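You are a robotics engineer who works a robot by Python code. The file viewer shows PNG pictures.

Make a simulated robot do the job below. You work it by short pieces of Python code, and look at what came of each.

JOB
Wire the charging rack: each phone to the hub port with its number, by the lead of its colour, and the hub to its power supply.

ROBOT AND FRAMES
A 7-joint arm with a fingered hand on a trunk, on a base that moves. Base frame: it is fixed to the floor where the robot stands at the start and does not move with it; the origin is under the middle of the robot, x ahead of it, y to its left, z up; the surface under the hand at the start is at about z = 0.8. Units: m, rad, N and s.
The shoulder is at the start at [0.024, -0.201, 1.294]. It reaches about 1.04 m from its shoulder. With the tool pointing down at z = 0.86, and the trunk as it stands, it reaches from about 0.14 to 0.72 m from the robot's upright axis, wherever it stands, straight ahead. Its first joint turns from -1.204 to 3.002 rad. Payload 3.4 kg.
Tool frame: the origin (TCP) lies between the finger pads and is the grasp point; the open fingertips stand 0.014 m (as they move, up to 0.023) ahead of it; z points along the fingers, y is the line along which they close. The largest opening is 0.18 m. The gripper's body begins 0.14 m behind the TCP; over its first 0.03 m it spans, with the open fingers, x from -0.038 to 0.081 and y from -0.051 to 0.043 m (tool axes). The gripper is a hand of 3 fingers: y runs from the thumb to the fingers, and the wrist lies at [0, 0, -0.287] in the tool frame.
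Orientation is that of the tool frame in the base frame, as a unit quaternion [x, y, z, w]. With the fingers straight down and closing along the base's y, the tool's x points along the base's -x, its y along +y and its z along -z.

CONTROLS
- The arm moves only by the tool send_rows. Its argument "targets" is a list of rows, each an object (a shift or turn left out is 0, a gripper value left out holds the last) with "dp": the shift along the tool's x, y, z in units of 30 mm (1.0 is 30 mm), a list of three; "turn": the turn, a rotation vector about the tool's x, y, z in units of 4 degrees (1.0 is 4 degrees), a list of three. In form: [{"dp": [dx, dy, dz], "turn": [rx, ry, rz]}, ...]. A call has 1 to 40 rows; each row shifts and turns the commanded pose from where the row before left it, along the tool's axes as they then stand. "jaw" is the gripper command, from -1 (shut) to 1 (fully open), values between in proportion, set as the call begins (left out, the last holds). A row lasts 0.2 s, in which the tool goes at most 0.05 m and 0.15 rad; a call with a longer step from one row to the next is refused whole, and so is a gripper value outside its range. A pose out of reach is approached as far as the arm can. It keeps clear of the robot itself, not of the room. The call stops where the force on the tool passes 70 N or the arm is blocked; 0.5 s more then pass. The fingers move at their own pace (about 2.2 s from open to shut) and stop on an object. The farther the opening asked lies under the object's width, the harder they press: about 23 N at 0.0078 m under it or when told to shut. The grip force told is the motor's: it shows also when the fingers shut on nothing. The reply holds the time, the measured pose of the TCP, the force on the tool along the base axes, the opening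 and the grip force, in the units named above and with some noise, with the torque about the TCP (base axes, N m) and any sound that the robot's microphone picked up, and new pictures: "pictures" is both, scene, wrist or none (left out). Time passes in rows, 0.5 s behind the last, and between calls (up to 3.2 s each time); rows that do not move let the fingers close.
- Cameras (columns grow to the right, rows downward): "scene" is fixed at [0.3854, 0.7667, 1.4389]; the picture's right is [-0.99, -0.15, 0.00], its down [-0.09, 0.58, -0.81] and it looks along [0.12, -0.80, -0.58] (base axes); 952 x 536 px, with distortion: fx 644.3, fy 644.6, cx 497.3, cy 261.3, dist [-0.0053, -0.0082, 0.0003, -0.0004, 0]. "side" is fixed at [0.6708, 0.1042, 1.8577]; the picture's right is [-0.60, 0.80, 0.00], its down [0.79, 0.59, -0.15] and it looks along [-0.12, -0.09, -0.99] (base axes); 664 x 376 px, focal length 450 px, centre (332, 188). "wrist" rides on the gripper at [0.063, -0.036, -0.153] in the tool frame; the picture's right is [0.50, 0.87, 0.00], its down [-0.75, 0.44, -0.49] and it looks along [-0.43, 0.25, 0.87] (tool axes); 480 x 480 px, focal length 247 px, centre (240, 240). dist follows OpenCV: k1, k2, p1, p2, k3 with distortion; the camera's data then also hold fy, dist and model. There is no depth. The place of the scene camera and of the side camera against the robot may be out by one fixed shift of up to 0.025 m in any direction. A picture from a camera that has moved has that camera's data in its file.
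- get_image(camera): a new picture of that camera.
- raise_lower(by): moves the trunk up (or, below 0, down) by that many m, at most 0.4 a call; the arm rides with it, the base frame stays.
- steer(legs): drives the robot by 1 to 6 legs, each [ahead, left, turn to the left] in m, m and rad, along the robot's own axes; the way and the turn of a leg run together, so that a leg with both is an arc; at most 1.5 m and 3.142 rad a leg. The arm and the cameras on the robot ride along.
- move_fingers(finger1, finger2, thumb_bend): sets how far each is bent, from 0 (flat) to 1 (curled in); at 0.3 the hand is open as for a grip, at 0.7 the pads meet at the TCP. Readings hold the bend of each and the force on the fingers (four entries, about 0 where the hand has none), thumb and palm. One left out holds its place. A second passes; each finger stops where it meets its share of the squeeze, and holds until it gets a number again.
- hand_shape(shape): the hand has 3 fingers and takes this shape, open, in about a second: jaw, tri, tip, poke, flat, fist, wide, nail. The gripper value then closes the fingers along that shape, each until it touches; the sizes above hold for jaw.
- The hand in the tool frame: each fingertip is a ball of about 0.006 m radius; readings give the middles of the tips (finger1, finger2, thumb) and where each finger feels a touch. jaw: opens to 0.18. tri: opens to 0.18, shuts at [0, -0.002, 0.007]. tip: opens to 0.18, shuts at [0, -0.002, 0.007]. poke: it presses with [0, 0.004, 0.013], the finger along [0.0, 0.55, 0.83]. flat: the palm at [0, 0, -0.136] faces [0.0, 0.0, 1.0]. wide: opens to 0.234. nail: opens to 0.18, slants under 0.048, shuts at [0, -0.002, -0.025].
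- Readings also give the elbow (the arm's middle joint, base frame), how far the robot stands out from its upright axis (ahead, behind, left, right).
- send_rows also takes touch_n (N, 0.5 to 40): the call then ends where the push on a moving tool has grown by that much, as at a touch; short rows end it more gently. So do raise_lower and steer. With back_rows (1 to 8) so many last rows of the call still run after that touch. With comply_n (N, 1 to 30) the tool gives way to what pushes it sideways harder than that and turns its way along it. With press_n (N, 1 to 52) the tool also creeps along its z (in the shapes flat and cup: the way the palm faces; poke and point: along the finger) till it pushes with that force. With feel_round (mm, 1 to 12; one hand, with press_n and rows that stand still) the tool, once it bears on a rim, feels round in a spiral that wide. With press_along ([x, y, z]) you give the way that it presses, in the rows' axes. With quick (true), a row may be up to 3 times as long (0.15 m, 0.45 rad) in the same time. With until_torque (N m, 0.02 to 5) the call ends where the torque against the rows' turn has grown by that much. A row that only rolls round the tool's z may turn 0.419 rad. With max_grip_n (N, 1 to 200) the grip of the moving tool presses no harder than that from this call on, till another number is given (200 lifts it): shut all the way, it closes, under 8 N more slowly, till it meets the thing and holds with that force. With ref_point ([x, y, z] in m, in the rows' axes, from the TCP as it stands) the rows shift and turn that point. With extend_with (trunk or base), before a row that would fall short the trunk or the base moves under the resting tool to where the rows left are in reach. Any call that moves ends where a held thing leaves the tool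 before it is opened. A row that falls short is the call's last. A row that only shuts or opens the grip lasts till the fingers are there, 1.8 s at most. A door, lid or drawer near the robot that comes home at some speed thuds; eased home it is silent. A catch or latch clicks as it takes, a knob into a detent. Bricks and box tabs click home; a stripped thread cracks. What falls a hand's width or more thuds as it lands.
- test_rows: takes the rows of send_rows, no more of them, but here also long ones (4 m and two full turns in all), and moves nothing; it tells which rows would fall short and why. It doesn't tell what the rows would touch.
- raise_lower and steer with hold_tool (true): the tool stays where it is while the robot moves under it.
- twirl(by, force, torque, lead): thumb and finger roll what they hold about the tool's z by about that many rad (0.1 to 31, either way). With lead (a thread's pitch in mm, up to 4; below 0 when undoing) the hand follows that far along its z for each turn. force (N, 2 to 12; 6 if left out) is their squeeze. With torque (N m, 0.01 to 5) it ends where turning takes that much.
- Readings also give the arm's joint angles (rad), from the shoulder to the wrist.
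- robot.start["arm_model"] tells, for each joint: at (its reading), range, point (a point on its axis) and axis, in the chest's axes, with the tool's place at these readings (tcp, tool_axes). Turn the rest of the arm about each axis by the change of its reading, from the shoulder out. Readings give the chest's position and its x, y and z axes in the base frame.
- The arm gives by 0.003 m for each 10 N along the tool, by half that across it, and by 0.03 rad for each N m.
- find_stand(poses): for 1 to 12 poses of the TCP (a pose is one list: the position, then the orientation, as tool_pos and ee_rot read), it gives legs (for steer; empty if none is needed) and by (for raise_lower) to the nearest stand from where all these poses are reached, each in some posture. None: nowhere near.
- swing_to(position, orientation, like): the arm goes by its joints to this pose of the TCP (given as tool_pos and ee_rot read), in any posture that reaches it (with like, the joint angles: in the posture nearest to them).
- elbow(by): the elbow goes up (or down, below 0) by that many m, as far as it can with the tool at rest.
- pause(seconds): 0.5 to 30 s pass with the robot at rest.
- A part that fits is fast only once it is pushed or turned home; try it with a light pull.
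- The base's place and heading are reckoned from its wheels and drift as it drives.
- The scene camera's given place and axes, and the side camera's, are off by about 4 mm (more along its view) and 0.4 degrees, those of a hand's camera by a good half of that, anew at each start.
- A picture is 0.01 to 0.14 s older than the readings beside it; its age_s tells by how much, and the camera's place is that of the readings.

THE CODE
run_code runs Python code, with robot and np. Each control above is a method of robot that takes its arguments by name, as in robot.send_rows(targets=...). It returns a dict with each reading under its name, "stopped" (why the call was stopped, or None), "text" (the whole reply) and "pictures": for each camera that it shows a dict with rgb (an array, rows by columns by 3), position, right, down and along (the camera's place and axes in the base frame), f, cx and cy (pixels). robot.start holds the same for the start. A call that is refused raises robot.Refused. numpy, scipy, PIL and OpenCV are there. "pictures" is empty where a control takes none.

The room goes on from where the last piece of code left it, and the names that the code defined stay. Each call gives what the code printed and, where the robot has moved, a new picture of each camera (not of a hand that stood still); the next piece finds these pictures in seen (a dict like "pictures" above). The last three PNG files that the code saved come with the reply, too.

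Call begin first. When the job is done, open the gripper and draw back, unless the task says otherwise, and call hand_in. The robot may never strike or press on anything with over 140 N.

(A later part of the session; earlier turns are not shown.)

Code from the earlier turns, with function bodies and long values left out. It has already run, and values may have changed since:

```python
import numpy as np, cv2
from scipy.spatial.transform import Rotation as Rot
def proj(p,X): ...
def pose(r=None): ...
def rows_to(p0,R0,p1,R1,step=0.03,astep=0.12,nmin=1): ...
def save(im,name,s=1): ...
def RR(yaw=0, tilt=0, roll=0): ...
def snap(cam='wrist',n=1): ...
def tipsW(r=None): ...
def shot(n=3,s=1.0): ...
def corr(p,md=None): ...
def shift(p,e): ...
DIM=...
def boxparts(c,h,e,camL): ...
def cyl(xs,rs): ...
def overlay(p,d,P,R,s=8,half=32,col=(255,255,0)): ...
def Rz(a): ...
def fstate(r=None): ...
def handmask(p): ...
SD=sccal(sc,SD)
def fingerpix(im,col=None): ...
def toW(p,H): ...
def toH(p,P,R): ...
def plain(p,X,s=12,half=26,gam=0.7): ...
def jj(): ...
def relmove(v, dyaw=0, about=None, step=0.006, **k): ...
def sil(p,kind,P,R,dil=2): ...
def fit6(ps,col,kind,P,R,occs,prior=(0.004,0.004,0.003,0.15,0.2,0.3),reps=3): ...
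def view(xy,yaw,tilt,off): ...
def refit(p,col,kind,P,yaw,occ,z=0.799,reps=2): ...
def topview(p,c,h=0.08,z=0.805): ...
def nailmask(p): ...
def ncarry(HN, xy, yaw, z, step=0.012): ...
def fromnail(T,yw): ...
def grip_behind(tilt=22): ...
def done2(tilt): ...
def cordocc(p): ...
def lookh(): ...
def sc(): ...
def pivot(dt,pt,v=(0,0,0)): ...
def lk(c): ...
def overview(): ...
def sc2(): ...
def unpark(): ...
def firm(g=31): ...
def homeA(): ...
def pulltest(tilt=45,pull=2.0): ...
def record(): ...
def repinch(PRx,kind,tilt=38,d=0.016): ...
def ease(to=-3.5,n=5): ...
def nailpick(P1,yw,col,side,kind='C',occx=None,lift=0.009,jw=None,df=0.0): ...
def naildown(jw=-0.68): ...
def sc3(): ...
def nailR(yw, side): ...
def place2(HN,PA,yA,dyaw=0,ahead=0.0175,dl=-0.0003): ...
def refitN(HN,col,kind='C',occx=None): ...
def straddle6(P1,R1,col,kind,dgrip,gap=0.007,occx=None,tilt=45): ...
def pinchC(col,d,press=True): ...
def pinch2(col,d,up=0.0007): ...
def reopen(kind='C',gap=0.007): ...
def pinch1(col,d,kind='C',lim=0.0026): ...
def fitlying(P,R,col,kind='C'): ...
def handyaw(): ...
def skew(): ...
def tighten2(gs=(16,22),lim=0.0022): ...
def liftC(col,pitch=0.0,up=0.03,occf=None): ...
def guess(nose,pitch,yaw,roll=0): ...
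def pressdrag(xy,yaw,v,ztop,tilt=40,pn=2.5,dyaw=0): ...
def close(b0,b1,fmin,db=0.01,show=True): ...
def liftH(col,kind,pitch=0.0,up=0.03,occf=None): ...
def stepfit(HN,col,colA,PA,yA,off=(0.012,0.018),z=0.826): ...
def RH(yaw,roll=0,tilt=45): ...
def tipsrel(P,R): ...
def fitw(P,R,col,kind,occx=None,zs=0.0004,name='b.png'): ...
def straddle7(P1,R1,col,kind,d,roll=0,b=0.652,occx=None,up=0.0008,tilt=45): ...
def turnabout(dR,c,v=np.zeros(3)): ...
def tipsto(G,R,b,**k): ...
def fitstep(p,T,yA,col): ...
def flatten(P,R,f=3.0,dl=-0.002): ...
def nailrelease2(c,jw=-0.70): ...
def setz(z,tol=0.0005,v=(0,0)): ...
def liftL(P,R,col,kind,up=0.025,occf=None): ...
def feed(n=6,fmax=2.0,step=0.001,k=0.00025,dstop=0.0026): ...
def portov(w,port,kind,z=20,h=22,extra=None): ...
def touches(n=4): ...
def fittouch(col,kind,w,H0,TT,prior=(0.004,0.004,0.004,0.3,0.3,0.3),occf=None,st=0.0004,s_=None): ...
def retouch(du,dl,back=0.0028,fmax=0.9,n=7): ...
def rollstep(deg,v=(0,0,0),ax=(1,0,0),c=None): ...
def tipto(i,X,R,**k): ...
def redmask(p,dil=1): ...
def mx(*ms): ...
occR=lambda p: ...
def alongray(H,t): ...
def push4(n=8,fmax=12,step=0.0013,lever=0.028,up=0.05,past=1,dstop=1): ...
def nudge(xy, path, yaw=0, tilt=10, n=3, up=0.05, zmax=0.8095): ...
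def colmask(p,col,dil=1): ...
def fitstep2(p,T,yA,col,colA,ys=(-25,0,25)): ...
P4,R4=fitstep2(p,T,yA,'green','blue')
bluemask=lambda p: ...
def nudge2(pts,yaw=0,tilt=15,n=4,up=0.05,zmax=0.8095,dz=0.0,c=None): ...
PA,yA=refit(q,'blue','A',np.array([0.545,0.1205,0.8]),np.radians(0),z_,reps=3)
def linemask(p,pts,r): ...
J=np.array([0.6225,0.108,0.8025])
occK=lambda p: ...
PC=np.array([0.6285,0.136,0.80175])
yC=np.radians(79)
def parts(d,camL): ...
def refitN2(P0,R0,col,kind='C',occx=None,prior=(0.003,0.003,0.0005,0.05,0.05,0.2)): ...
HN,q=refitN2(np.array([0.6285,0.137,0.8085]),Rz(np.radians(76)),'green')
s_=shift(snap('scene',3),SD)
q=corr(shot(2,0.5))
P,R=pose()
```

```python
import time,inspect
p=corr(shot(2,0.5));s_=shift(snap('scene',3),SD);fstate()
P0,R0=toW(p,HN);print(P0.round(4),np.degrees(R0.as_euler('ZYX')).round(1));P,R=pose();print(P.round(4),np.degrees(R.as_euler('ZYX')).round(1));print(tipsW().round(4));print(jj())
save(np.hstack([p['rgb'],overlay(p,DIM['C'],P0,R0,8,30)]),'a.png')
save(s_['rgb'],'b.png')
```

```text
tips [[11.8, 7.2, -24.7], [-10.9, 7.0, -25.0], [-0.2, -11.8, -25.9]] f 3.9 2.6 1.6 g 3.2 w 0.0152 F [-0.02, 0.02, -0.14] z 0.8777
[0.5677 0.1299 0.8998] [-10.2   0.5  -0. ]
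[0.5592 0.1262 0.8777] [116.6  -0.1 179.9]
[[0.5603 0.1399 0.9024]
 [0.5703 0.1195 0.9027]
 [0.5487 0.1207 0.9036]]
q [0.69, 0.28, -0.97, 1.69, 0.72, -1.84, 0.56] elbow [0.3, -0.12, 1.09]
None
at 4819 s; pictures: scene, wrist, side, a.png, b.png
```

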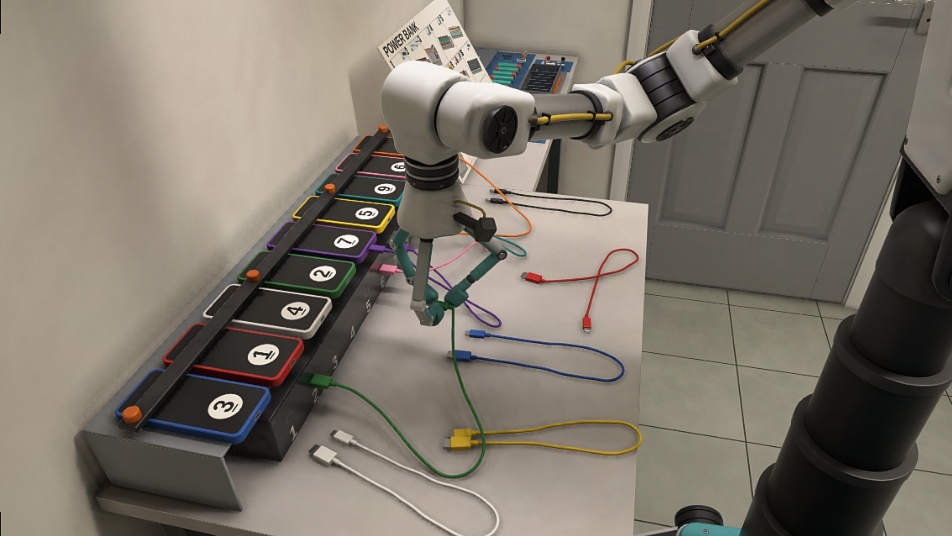

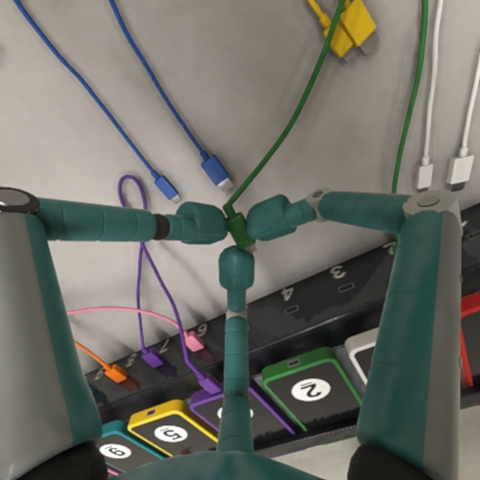

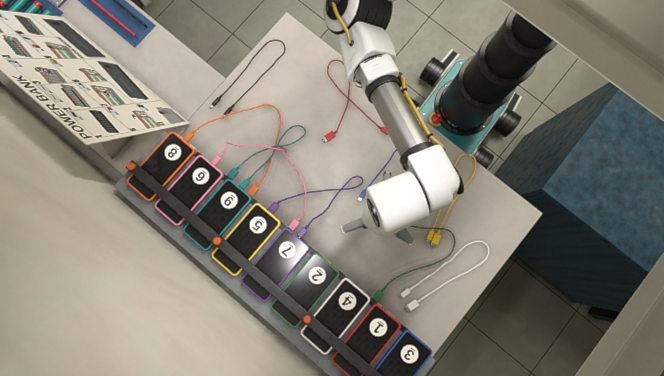

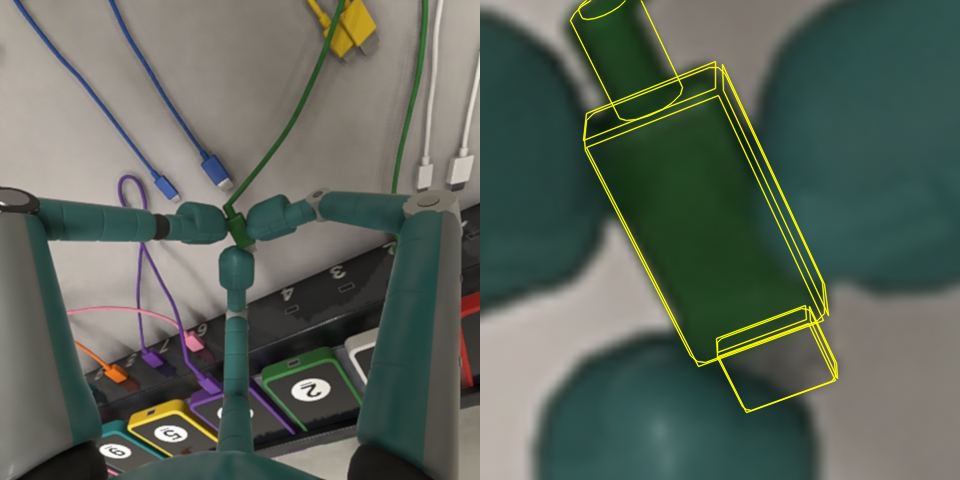

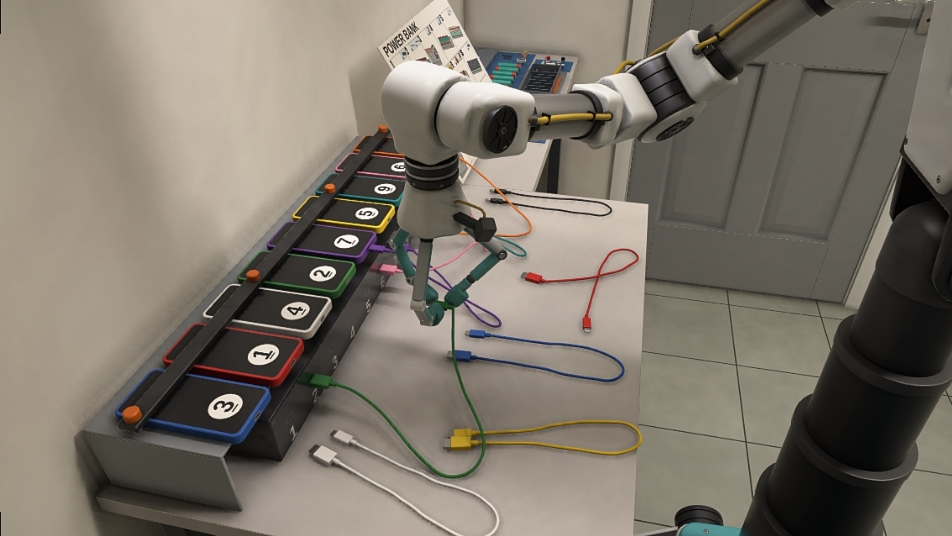

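```python
T=np.array([0.5363,0.112,0.81]);yT=-72
d=Rz(np.radians(yT)).apply([1,0,0])
ncarry(HN,(T-0.025*d)[:2],yT,0.85,step=0.008)
ncarry(HN,(T-0.025*d)[:2],yT,0.828,step=0.008)
p=corr(shot(2,0.5));P0,R0=toW(p,HN)
HN,q=refitN2(P0,R0,'green');P0,R0=toW(q,HN);print(P0.round(4),np.degrees(R0.as_euler('ZYX')).round(1))
PA2,yA2=refit(q,'blue','A',PA,yA,np.maximum(nailmask(q),sil(q,'C',*toW(q,HN),2)),reps=3)
save(np.hstack([overlay(q,DIM['C'],*toW(q,HN),10,32),overlay(q,DIM['A'],PA2,Rz(yA2),10,32)]),'a.png');print(DIM)
```

```text
tips [[11.8, 7.2, -24.7], [-11.7, 6.2, -25.2], [-0.1, -13.0, -25.4]] f 3.8 2.5 1.5 g 3.3 w 0.0146 F [-0.3, 0.5, 0.0] z 0.8289
tips [[11.8, 7.2, -24.7], [-11.0, 5.5, -25.1], [-0.3, -11.7, -25.7]] f 4.6 3.0 2.2 g 5.0 w 0.0144 F [-0.5, 0.6, -0.1] z 0.8058
pose [0.5278 0.1364 0.8276] yaw,pitch(down),roll [-70.2  -0.4   0.1] rms 3.6
[0.5278 0.1364 0.8276] [-70.2  -0.4   0.1]
refit blue A [0.5447 0.1192] 0.4 rms 3.9
{'A': {'L': 0.0232, 'W': 0.0152, 'H': 0.007, 'Ls': 0.0085, 'ws': 0.0116, 'hs': 0.0045, 'Lr': 0.008, 'rr': 0.0026, 'e': 0.001}, 'C': {'L': 0.0212, 'W': 0.0112, 'H': 0.0055, 'Ls': 0.0062, 'ws': 0.008, 'hs': 0.0026, 'Lr': 0.008, 'rr': 0.0026, 'e': 0.001, 'Lc': 0.0005}, 'B': {'L': 0.024, 'W': 0.009, 'H': 0.009, 'Ls': 0.0095, 'ws': 0.0055, 'hs': 0.0055, 'Lr': 0.008, 'rr': 0.0025, 'e': 0.0015, 'round': True}}
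at 4827 s; pictures: scene, wrist, side, b.png, a.png
```

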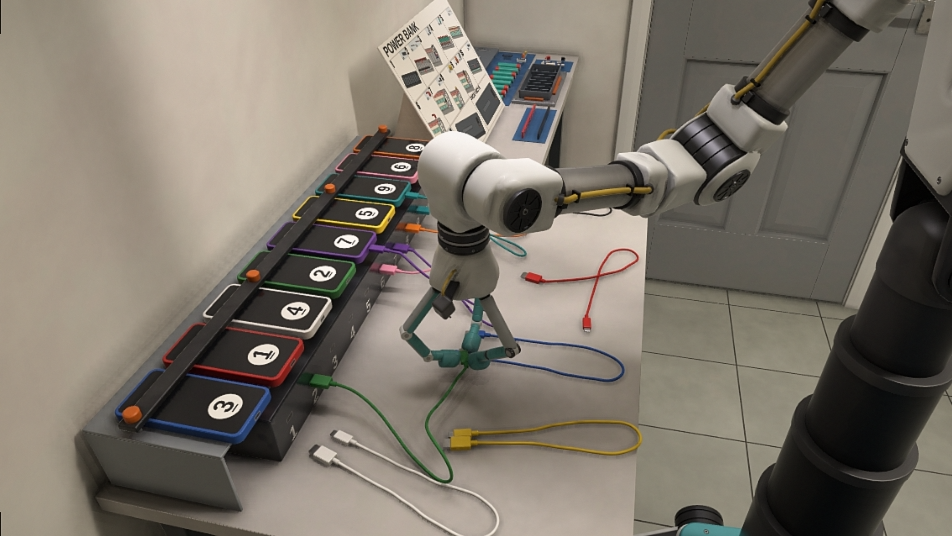

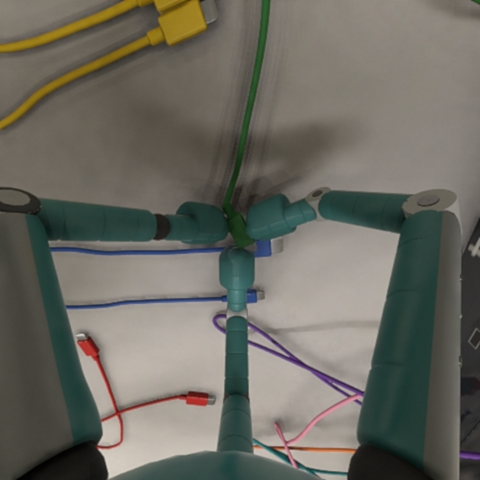

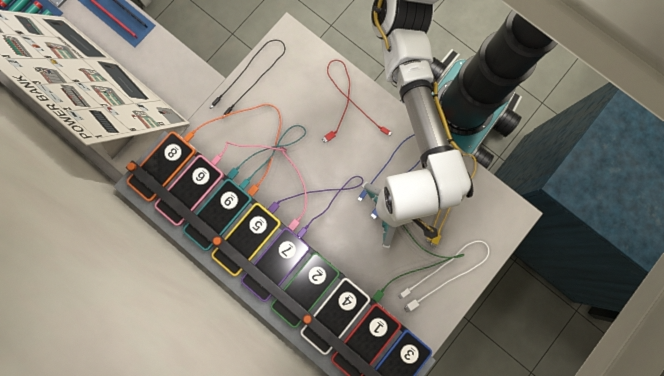

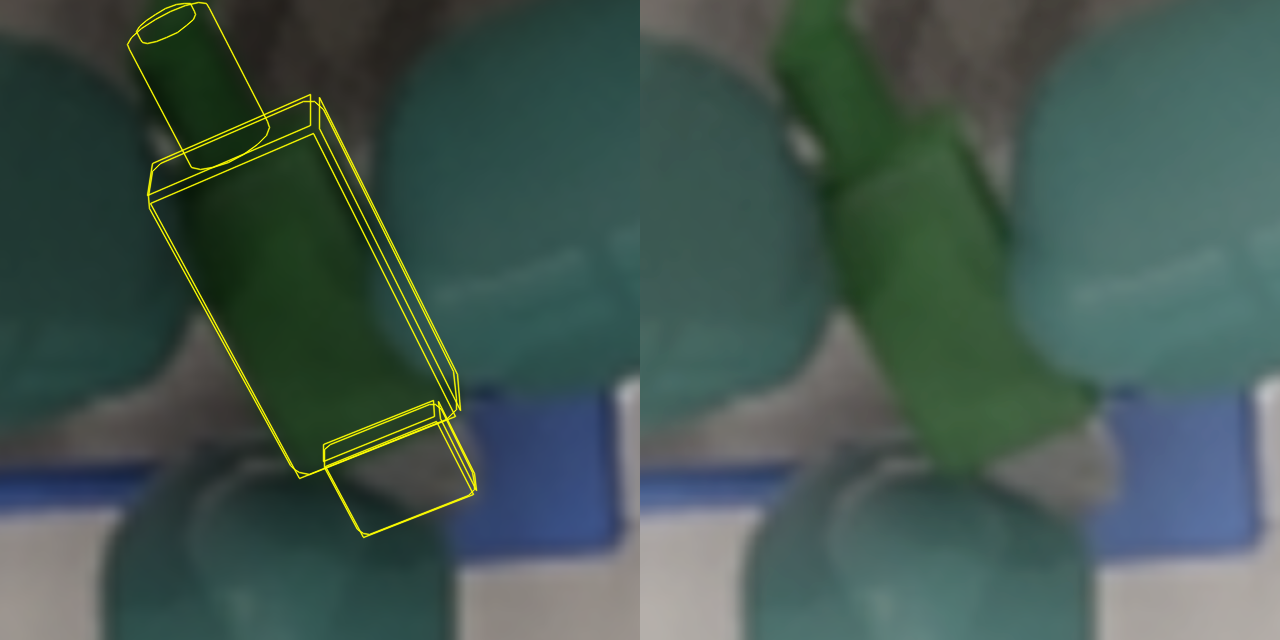

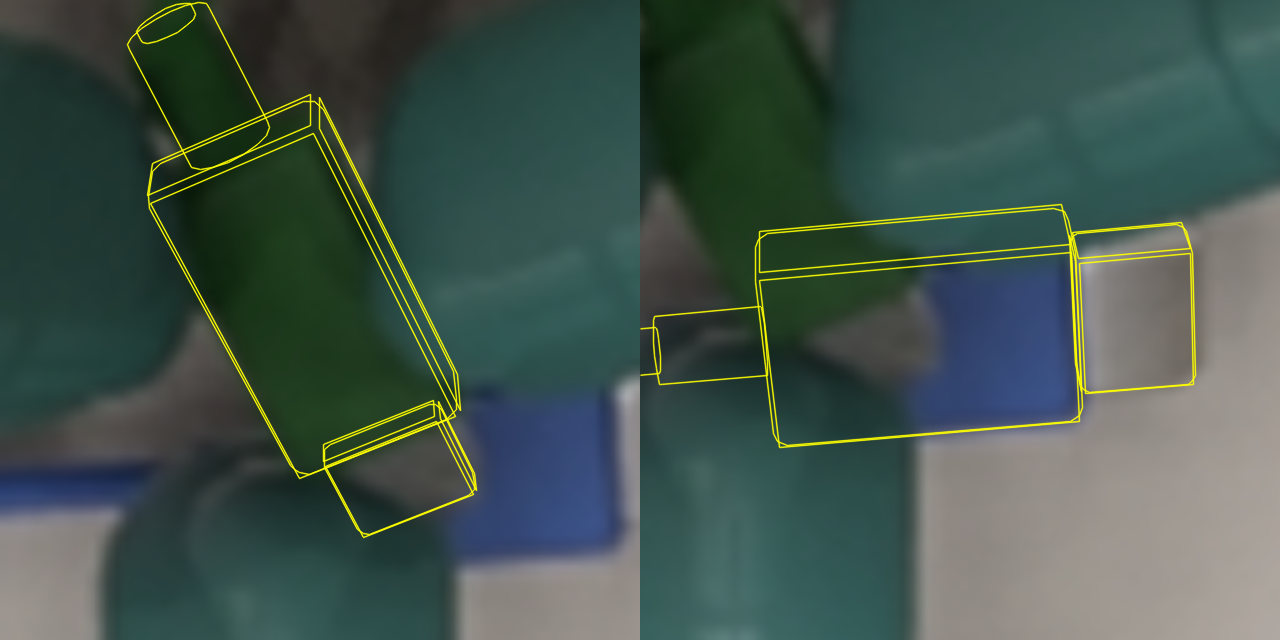

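```python
PA,yA=PA2,yA2
T=np.array([0.5355,0.111,0.81]);yT=-76
ncarry(HN,T[:2],yT,0.8185,step=0.005)
p=corr(shot(2,0.6));P0,R0=toW(p,HN);print(P0.round(4),np.degrees(R0.as_euler('ZYX')).round(1))
save(np.hstack([topview(p,(0.53,0.16),0.14,0.812),overlay(p,DIM['A'],PA,Rz(yA),10,32)]),'a.png')
```

```text
tips [[11.8, 7.2, -24.7], [-11.0, 5.4, -24.8], [0.0, -12.1, -24.7]] f 3.7 2.1 1.8 g 3.8 w 0.0143 F [-0.8, 0.0, -0.9] z 0.7959
[0.5357 0.1118 0.8163] [-76.3  -0.7   0.2]
at 4830 s; pictures: scene, wrist, side, a.png
```

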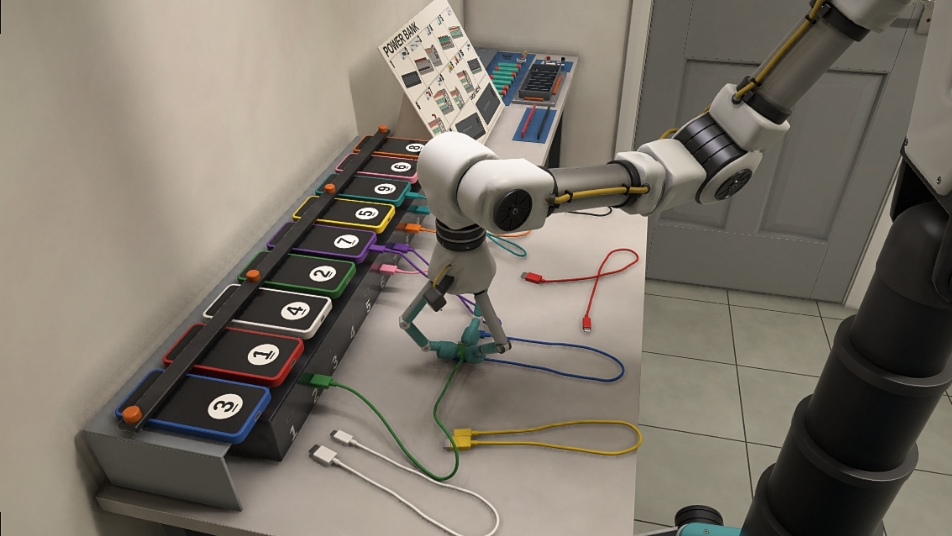

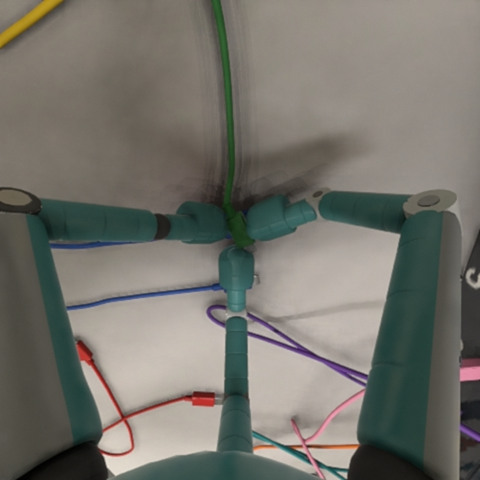

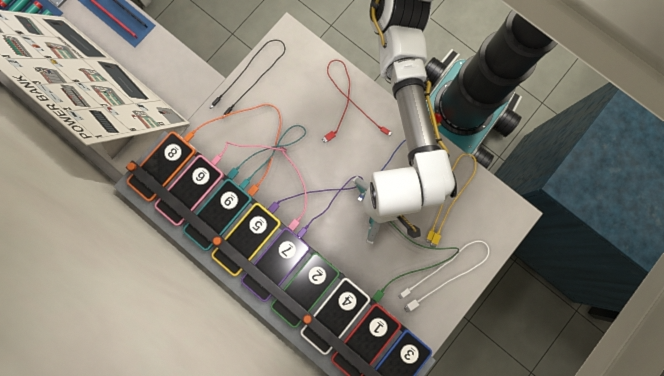

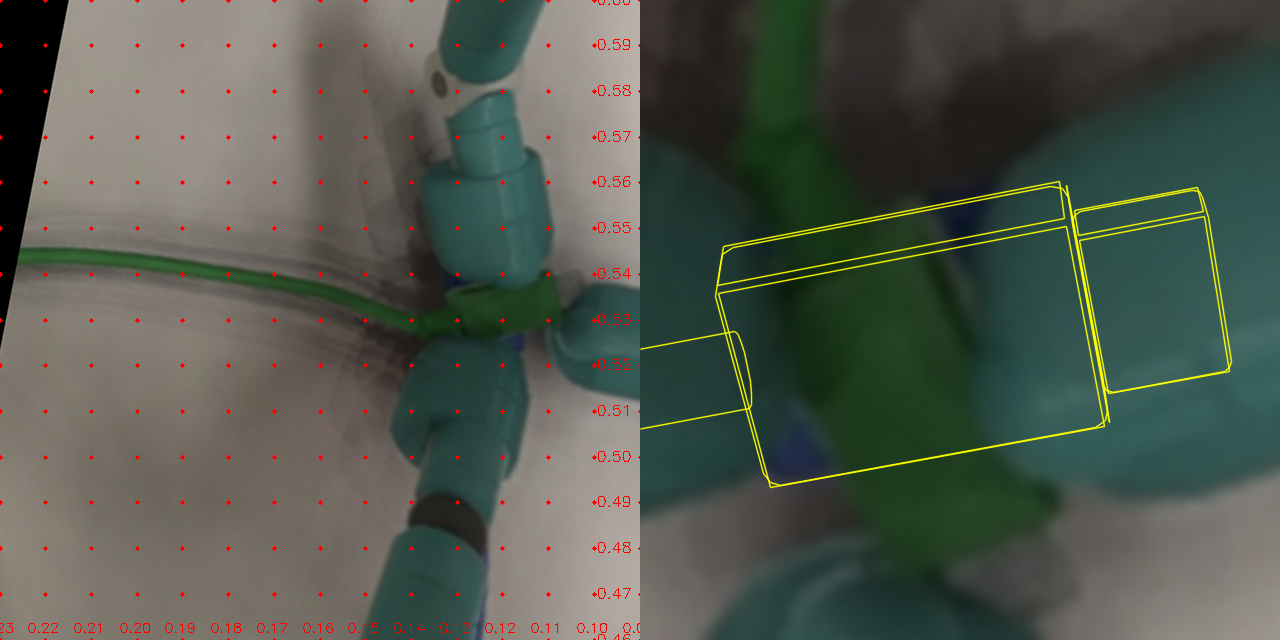

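```python
relmove([-0.0012,-0.001,0],np.radians(-3),P0-R0.apply([0.011,0,0]))
c=np.array([0.533,0.12,0.81])
nailrelease2(c)
```

```text
on step True [0.8146 0.8152 0.8166]
tips [[11.8, 7.2, -24.7], [-10.9, 6.1, -25.5], [0.0, -12.4, -26.8]] f 3.5 2.3 1.3 g 4.1 w 0.0158 F [0.06, 0.2, 0.73] z 0.7898
tips [[17.7, 10.3, -24.9], [-16.7, 10.0, -25.3], [0.0, -19.7, -23.6]] f 0.0 0.1 0.0 g 0.0 w 0.0266 F [-0.16, 0.02, 0.19] z 0.7906
at 4841 s; pictures: scene, wrist, side, b.png
```

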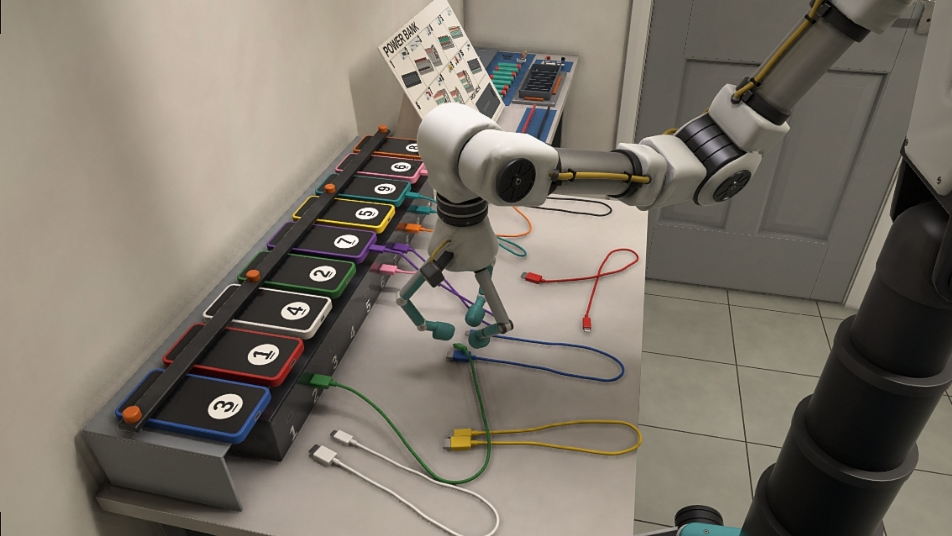

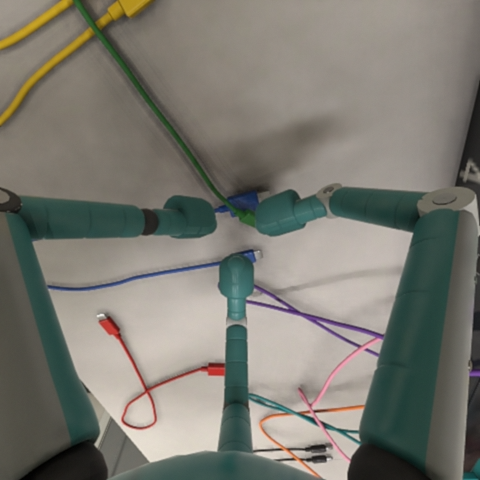

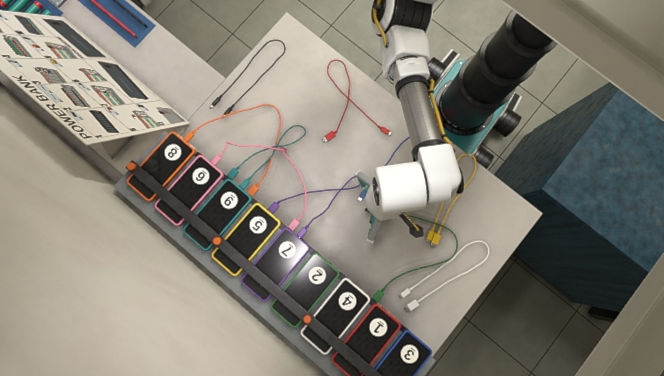

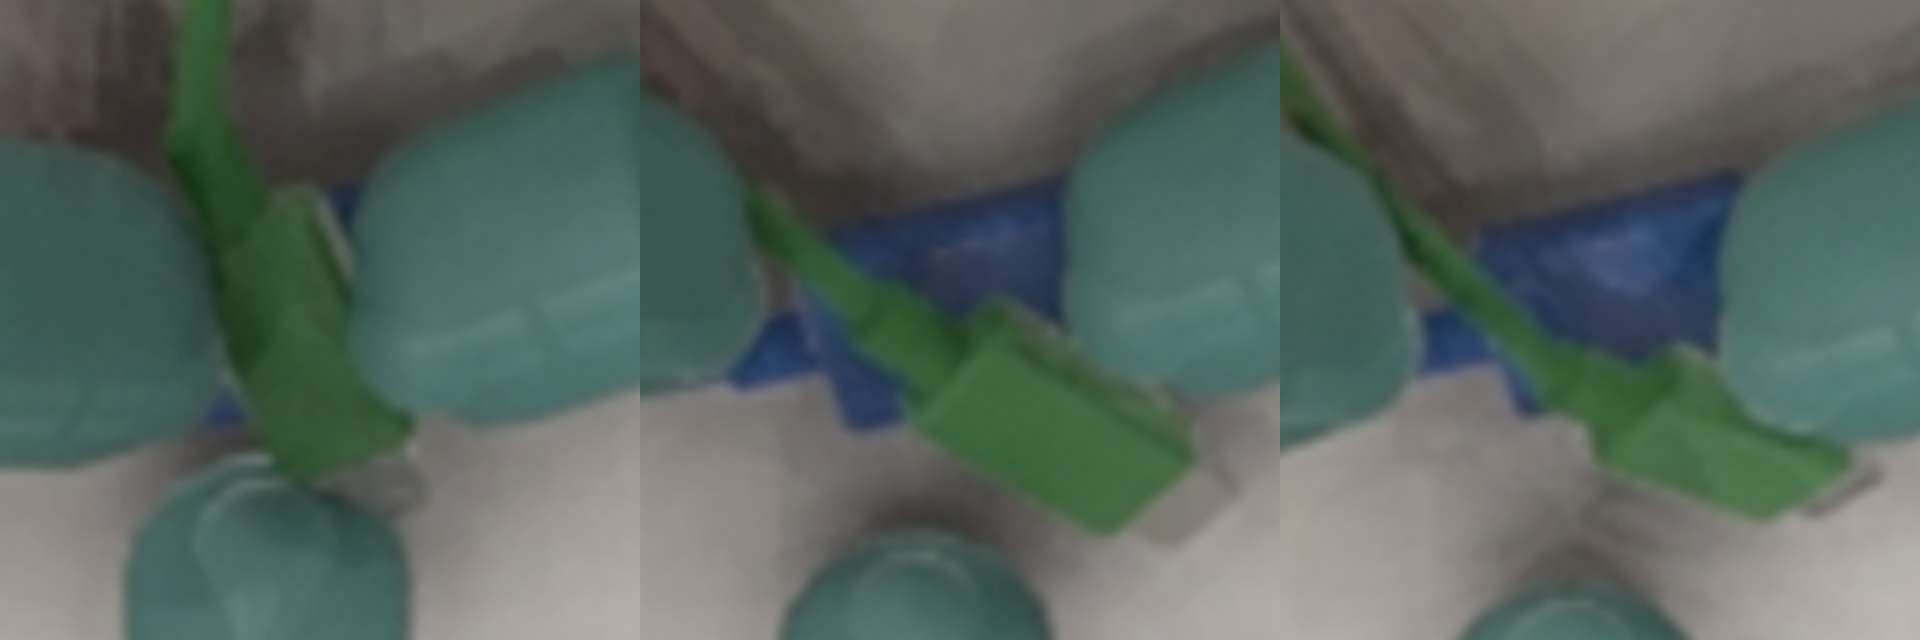

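```python
T=np.array([0.54,0.105,0.805])
p=fromnail(T,np.radians(-55));save(plain(p,T+[-0.003,0.005,0],12,40),'b.png')
```

```text
at 4857 s; pictures: scene, wrist, side, a.png, b.png
```

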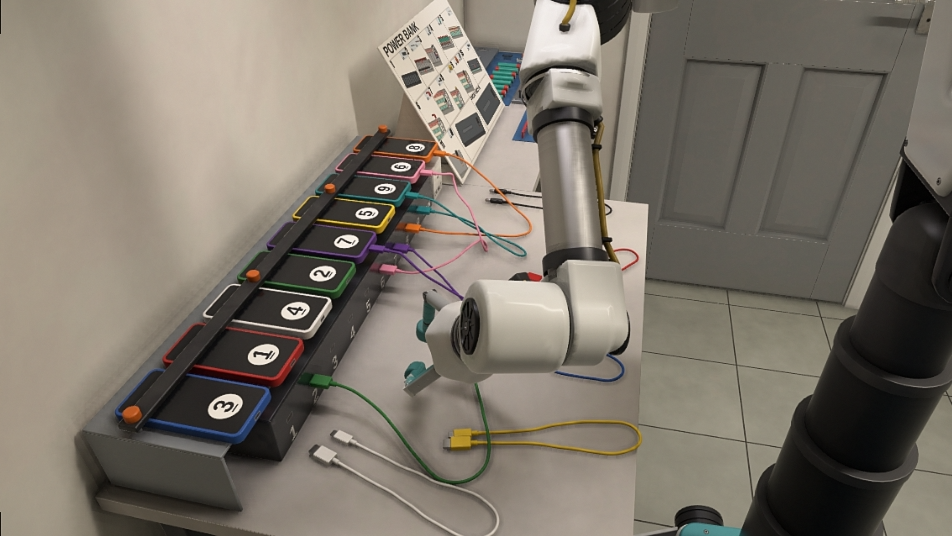

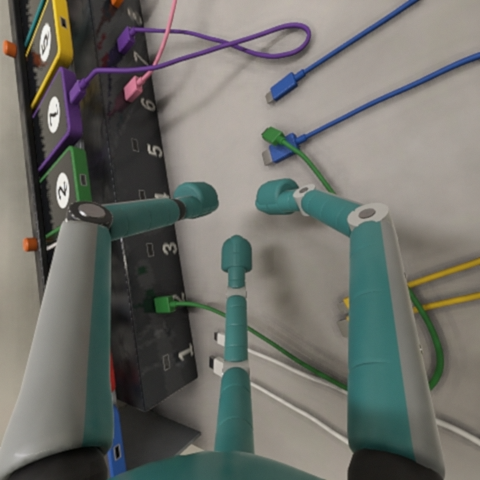

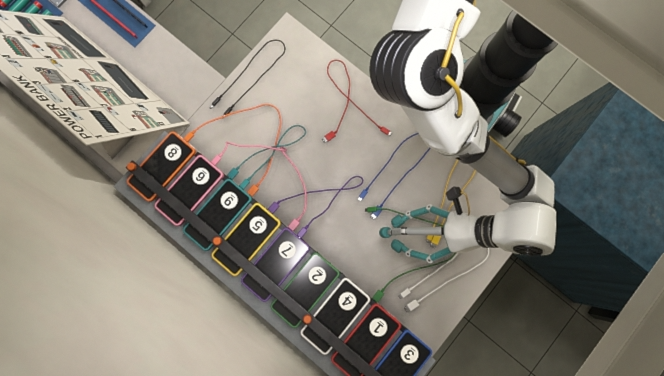

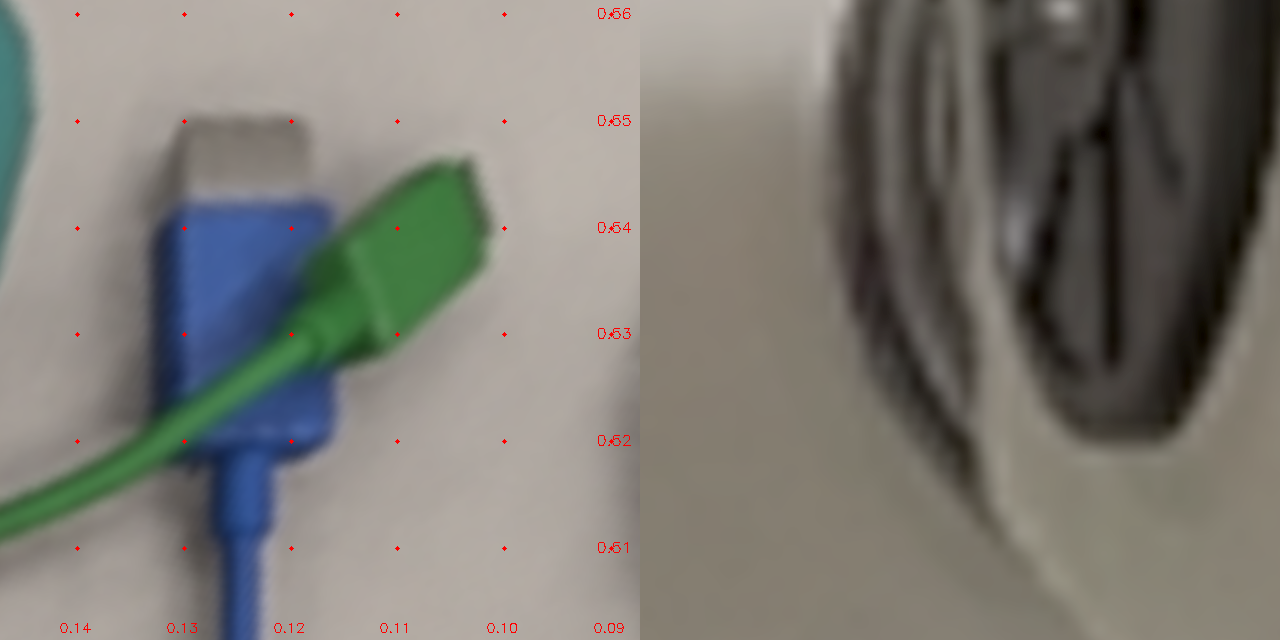

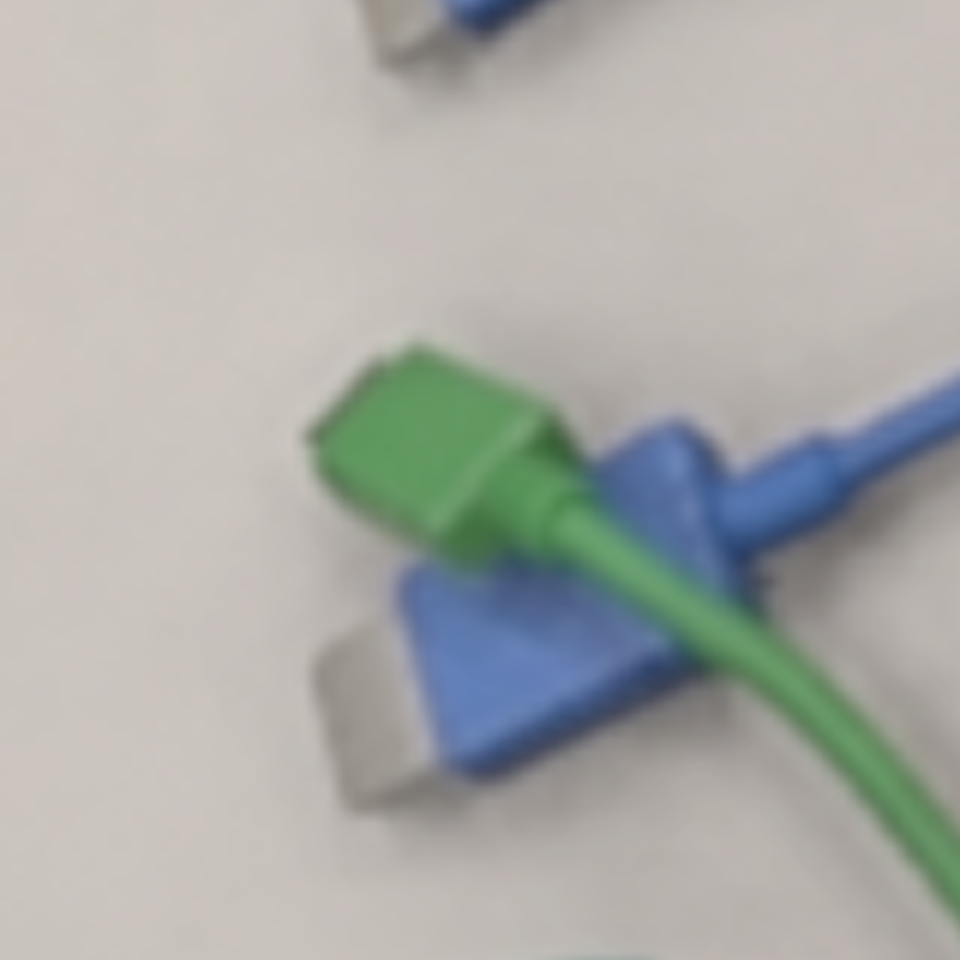

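```python
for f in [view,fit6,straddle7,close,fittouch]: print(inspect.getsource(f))
pA=p
pB=view(T[:2],0,45,(-0.05,0.055,0.06));s_=shift(snap('scene',5),SD)
DIM['C']['Lc']=0.004
R0=Rot.from_euler('ZYX',[-55,22,0],degrees=True);P0=np.array([0.547,0.099,0.8045])
P4,R4=fit6([pA,pB],'green','C',P0,R0,[mx(handmask(q),colmask(q,'blue')) for q in (pA,pB)],prior=(0.005,0.005,0.003,0.2,0.3,0.2))
save(np.hstack([overlay(q,DIM['C'],P4,R4,12,27) for q in (pA,pB,s_)]),'c.png')
```

```text
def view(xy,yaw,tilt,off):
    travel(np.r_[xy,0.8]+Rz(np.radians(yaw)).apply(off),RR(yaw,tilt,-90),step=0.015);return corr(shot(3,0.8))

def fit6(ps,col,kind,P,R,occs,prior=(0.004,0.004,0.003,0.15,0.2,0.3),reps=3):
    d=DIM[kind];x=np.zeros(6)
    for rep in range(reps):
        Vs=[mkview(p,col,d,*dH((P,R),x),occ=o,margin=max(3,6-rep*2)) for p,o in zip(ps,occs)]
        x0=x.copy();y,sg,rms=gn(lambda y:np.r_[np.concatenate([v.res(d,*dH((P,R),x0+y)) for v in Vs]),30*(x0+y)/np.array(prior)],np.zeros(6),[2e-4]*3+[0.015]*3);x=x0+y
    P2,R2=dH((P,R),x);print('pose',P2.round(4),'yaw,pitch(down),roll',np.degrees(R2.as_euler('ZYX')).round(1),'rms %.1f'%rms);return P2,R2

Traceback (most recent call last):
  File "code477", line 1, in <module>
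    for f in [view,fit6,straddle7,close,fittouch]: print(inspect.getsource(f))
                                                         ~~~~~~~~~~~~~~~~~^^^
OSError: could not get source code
at 4857 s; pictures: none, as the robot has not moved
```

```python
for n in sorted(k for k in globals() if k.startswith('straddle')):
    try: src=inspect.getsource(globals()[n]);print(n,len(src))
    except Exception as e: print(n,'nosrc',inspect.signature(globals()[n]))
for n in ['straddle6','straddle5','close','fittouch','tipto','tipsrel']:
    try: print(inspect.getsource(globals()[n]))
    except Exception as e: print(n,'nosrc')
pA=p
pB=view(T[:2],0,45,(-0.05,0.055,0.06));s_=shift(snap('scene',5),SD)
DIM['C']['Lc']=0.004
R0=Rot.from_euler('ZYX',[-55,22,0],degrees=True);P0=np.array([0.547,0.099,0.8045])
P4,R4=fit6([pA,pB],'green','C',P0,R0,[mx(handmask(q),colmask(q,'blue')) for q in (pA,pB)],prior=(0.005,0.005,0.003,0.2,0.3,0.2))
save(np.hstack([overlay(q,DIM['C'],P4,R4,12,27) for q in (pA,pB,s_)]),'c.png')
```

```text
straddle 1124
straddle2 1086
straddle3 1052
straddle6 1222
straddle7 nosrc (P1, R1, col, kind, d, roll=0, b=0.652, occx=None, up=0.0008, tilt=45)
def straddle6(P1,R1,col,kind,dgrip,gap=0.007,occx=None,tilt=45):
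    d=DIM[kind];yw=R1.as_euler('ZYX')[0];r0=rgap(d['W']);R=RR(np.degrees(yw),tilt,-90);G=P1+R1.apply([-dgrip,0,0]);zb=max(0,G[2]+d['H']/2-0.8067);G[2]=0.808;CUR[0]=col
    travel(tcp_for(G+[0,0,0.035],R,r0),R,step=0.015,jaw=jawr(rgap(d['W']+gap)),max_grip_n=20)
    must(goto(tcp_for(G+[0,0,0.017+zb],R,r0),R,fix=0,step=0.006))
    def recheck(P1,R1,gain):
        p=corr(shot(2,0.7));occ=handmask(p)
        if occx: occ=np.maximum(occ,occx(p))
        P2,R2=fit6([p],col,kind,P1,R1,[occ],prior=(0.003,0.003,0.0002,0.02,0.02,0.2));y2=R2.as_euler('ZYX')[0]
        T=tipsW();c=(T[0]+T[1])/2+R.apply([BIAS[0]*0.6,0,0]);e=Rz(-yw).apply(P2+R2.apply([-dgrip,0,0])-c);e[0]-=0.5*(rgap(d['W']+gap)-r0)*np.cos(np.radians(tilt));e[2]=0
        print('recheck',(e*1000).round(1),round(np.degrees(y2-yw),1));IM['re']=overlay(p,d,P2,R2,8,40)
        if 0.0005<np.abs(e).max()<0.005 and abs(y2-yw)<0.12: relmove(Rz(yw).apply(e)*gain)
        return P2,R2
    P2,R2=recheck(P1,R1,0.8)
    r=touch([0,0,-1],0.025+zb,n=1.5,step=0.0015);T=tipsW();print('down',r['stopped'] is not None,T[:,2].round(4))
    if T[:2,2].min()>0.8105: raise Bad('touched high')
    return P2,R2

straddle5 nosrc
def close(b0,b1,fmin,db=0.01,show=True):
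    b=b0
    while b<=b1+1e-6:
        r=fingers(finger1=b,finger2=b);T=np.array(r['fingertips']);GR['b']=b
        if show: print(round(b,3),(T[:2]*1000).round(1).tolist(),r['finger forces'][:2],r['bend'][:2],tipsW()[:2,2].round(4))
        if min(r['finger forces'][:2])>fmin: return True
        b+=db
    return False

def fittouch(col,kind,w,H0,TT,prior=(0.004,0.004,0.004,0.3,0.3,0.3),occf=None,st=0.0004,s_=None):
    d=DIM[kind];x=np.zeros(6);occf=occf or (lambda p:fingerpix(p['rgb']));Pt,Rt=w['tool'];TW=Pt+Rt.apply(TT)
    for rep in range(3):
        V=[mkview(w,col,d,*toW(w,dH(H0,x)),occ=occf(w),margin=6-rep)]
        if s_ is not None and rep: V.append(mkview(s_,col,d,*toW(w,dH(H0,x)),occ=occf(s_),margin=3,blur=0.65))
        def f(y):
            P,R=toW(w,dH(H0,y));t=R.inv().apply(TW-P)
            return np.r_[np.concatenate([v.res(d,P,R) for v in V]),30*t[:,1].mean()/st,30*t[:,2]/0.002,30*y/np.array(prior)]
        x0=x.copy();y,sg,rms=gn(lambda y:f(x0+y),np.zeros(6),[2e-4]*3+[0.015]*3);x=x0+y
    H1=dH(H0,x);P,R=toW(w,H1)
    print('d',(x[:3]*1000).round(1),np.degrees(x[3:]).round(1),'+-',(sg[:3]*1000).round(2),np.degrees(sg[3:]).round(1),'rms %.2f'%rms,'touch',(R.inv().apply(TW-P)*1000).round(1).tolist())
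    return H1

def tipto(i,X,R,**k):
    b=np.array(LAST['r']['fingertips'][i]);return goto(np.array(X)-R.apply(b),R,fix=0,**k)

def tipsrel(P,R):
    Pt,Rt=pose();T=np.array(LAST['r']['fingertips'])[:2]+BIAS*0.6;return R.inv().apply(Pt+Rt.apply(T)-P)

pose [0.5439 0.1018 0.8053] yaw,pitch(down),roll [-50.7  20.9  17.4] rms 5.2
at 4860 s; pictures: scene, wrist, side, c.png
```

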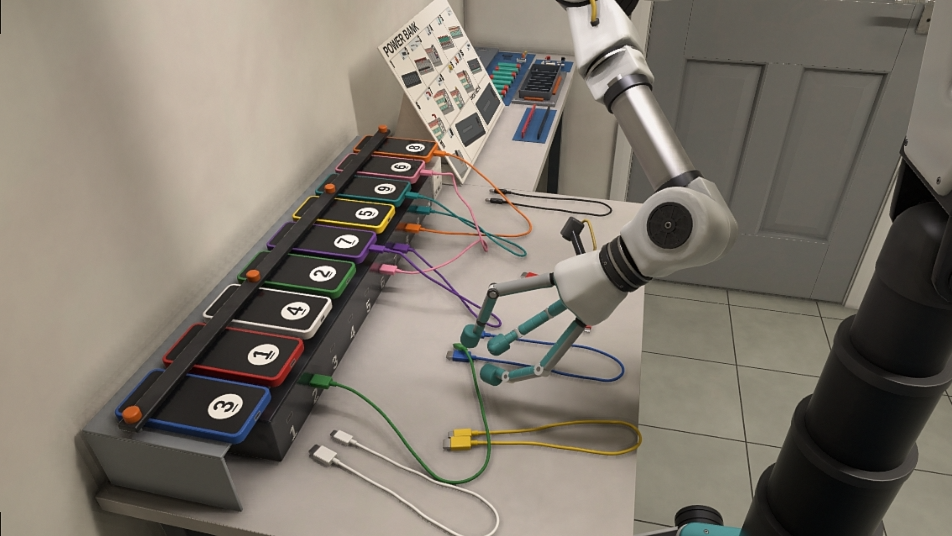

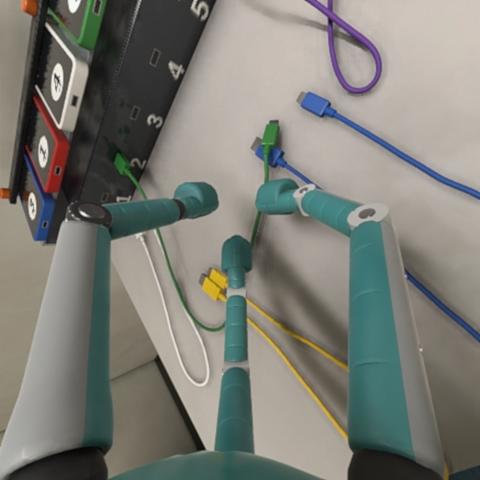

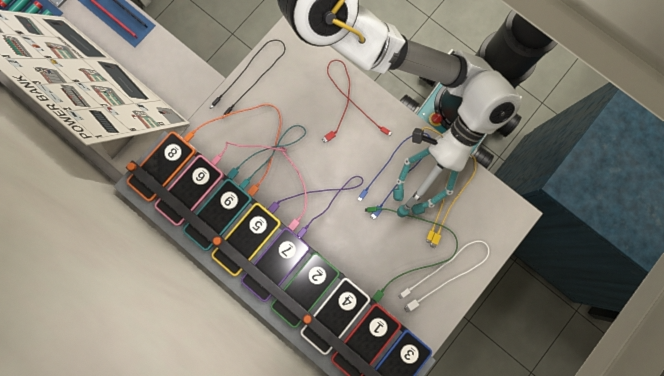

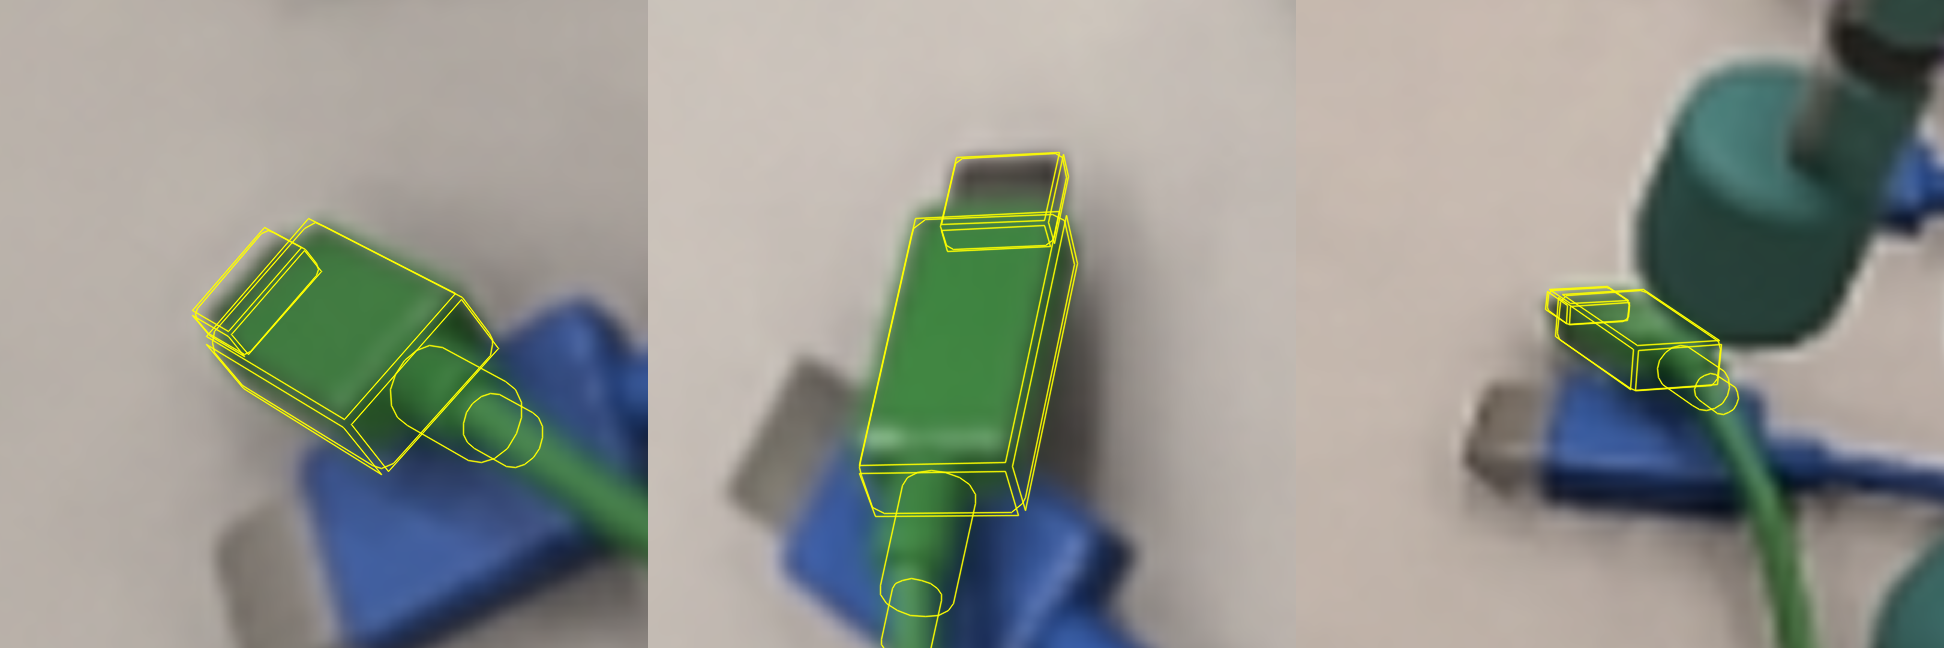

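```python
res=[]
oc=[mx(handmask(q),colmask(q,'blue')) for q in (pA,pB)]+[mx(fingerpix(s_['rgb']),colmask(s_,'blue',0))]
for pi,ro in ((30,5),(30,15),(35,0),(25,10)):
    R0=Rot.from_euler('ZYX',[-53,pi,ro],degrees=True);P0=np.array([0.544,0.101,0.8045])
    P,R=fit6([pA,pB,s_],'green','C',P0,R0,oc,prior=(0.005,0.005,0.003,0.3,0.4,0.3),reps=5);res.append((P,R))
P4,R4=res[0]
save(np.hstack([overlay(q,DIM['C'],P4,R4,12,27) for q in (pA,pB,s_)]),'c.png')
print((P4+R4.apply([-0.0283,0,0])).round(4),(P4+R4.apply([0.0062,0,-0.0013])).round(4))
import dis
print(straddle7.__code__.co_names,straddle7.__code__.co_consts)
```

```text
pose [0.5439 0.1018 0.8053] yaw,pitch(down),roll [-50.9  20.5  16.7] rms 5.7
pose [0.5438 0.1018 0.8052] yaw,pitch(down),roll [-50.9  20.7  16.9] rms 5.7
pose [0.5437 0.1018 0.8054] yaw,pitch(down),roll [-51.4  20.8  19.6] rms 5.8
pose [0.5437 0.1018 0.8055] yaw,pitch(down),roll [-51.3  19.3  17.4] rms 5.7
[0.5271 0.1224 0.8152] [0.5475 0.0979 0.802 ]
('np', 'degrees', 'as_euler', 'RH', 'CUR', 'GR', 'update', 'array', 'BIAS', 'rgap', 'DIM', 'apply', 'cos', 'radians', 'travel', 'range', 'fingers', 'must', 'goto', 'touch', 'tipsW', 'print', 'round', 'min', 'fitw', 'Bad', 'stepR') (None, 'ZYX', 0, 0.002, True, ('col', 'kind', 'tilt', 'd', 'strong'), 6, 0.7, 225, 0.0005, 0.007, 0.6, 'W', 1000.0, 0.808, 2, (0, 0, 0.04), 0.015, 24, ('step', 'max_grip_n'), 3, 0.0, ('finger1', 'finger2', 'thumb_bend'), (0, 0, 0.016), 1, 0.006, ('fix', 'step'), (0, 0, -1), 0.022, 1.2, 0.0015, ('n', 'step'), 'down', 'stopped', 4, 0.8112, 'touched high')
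at 4860 s; pictures: c.png
```

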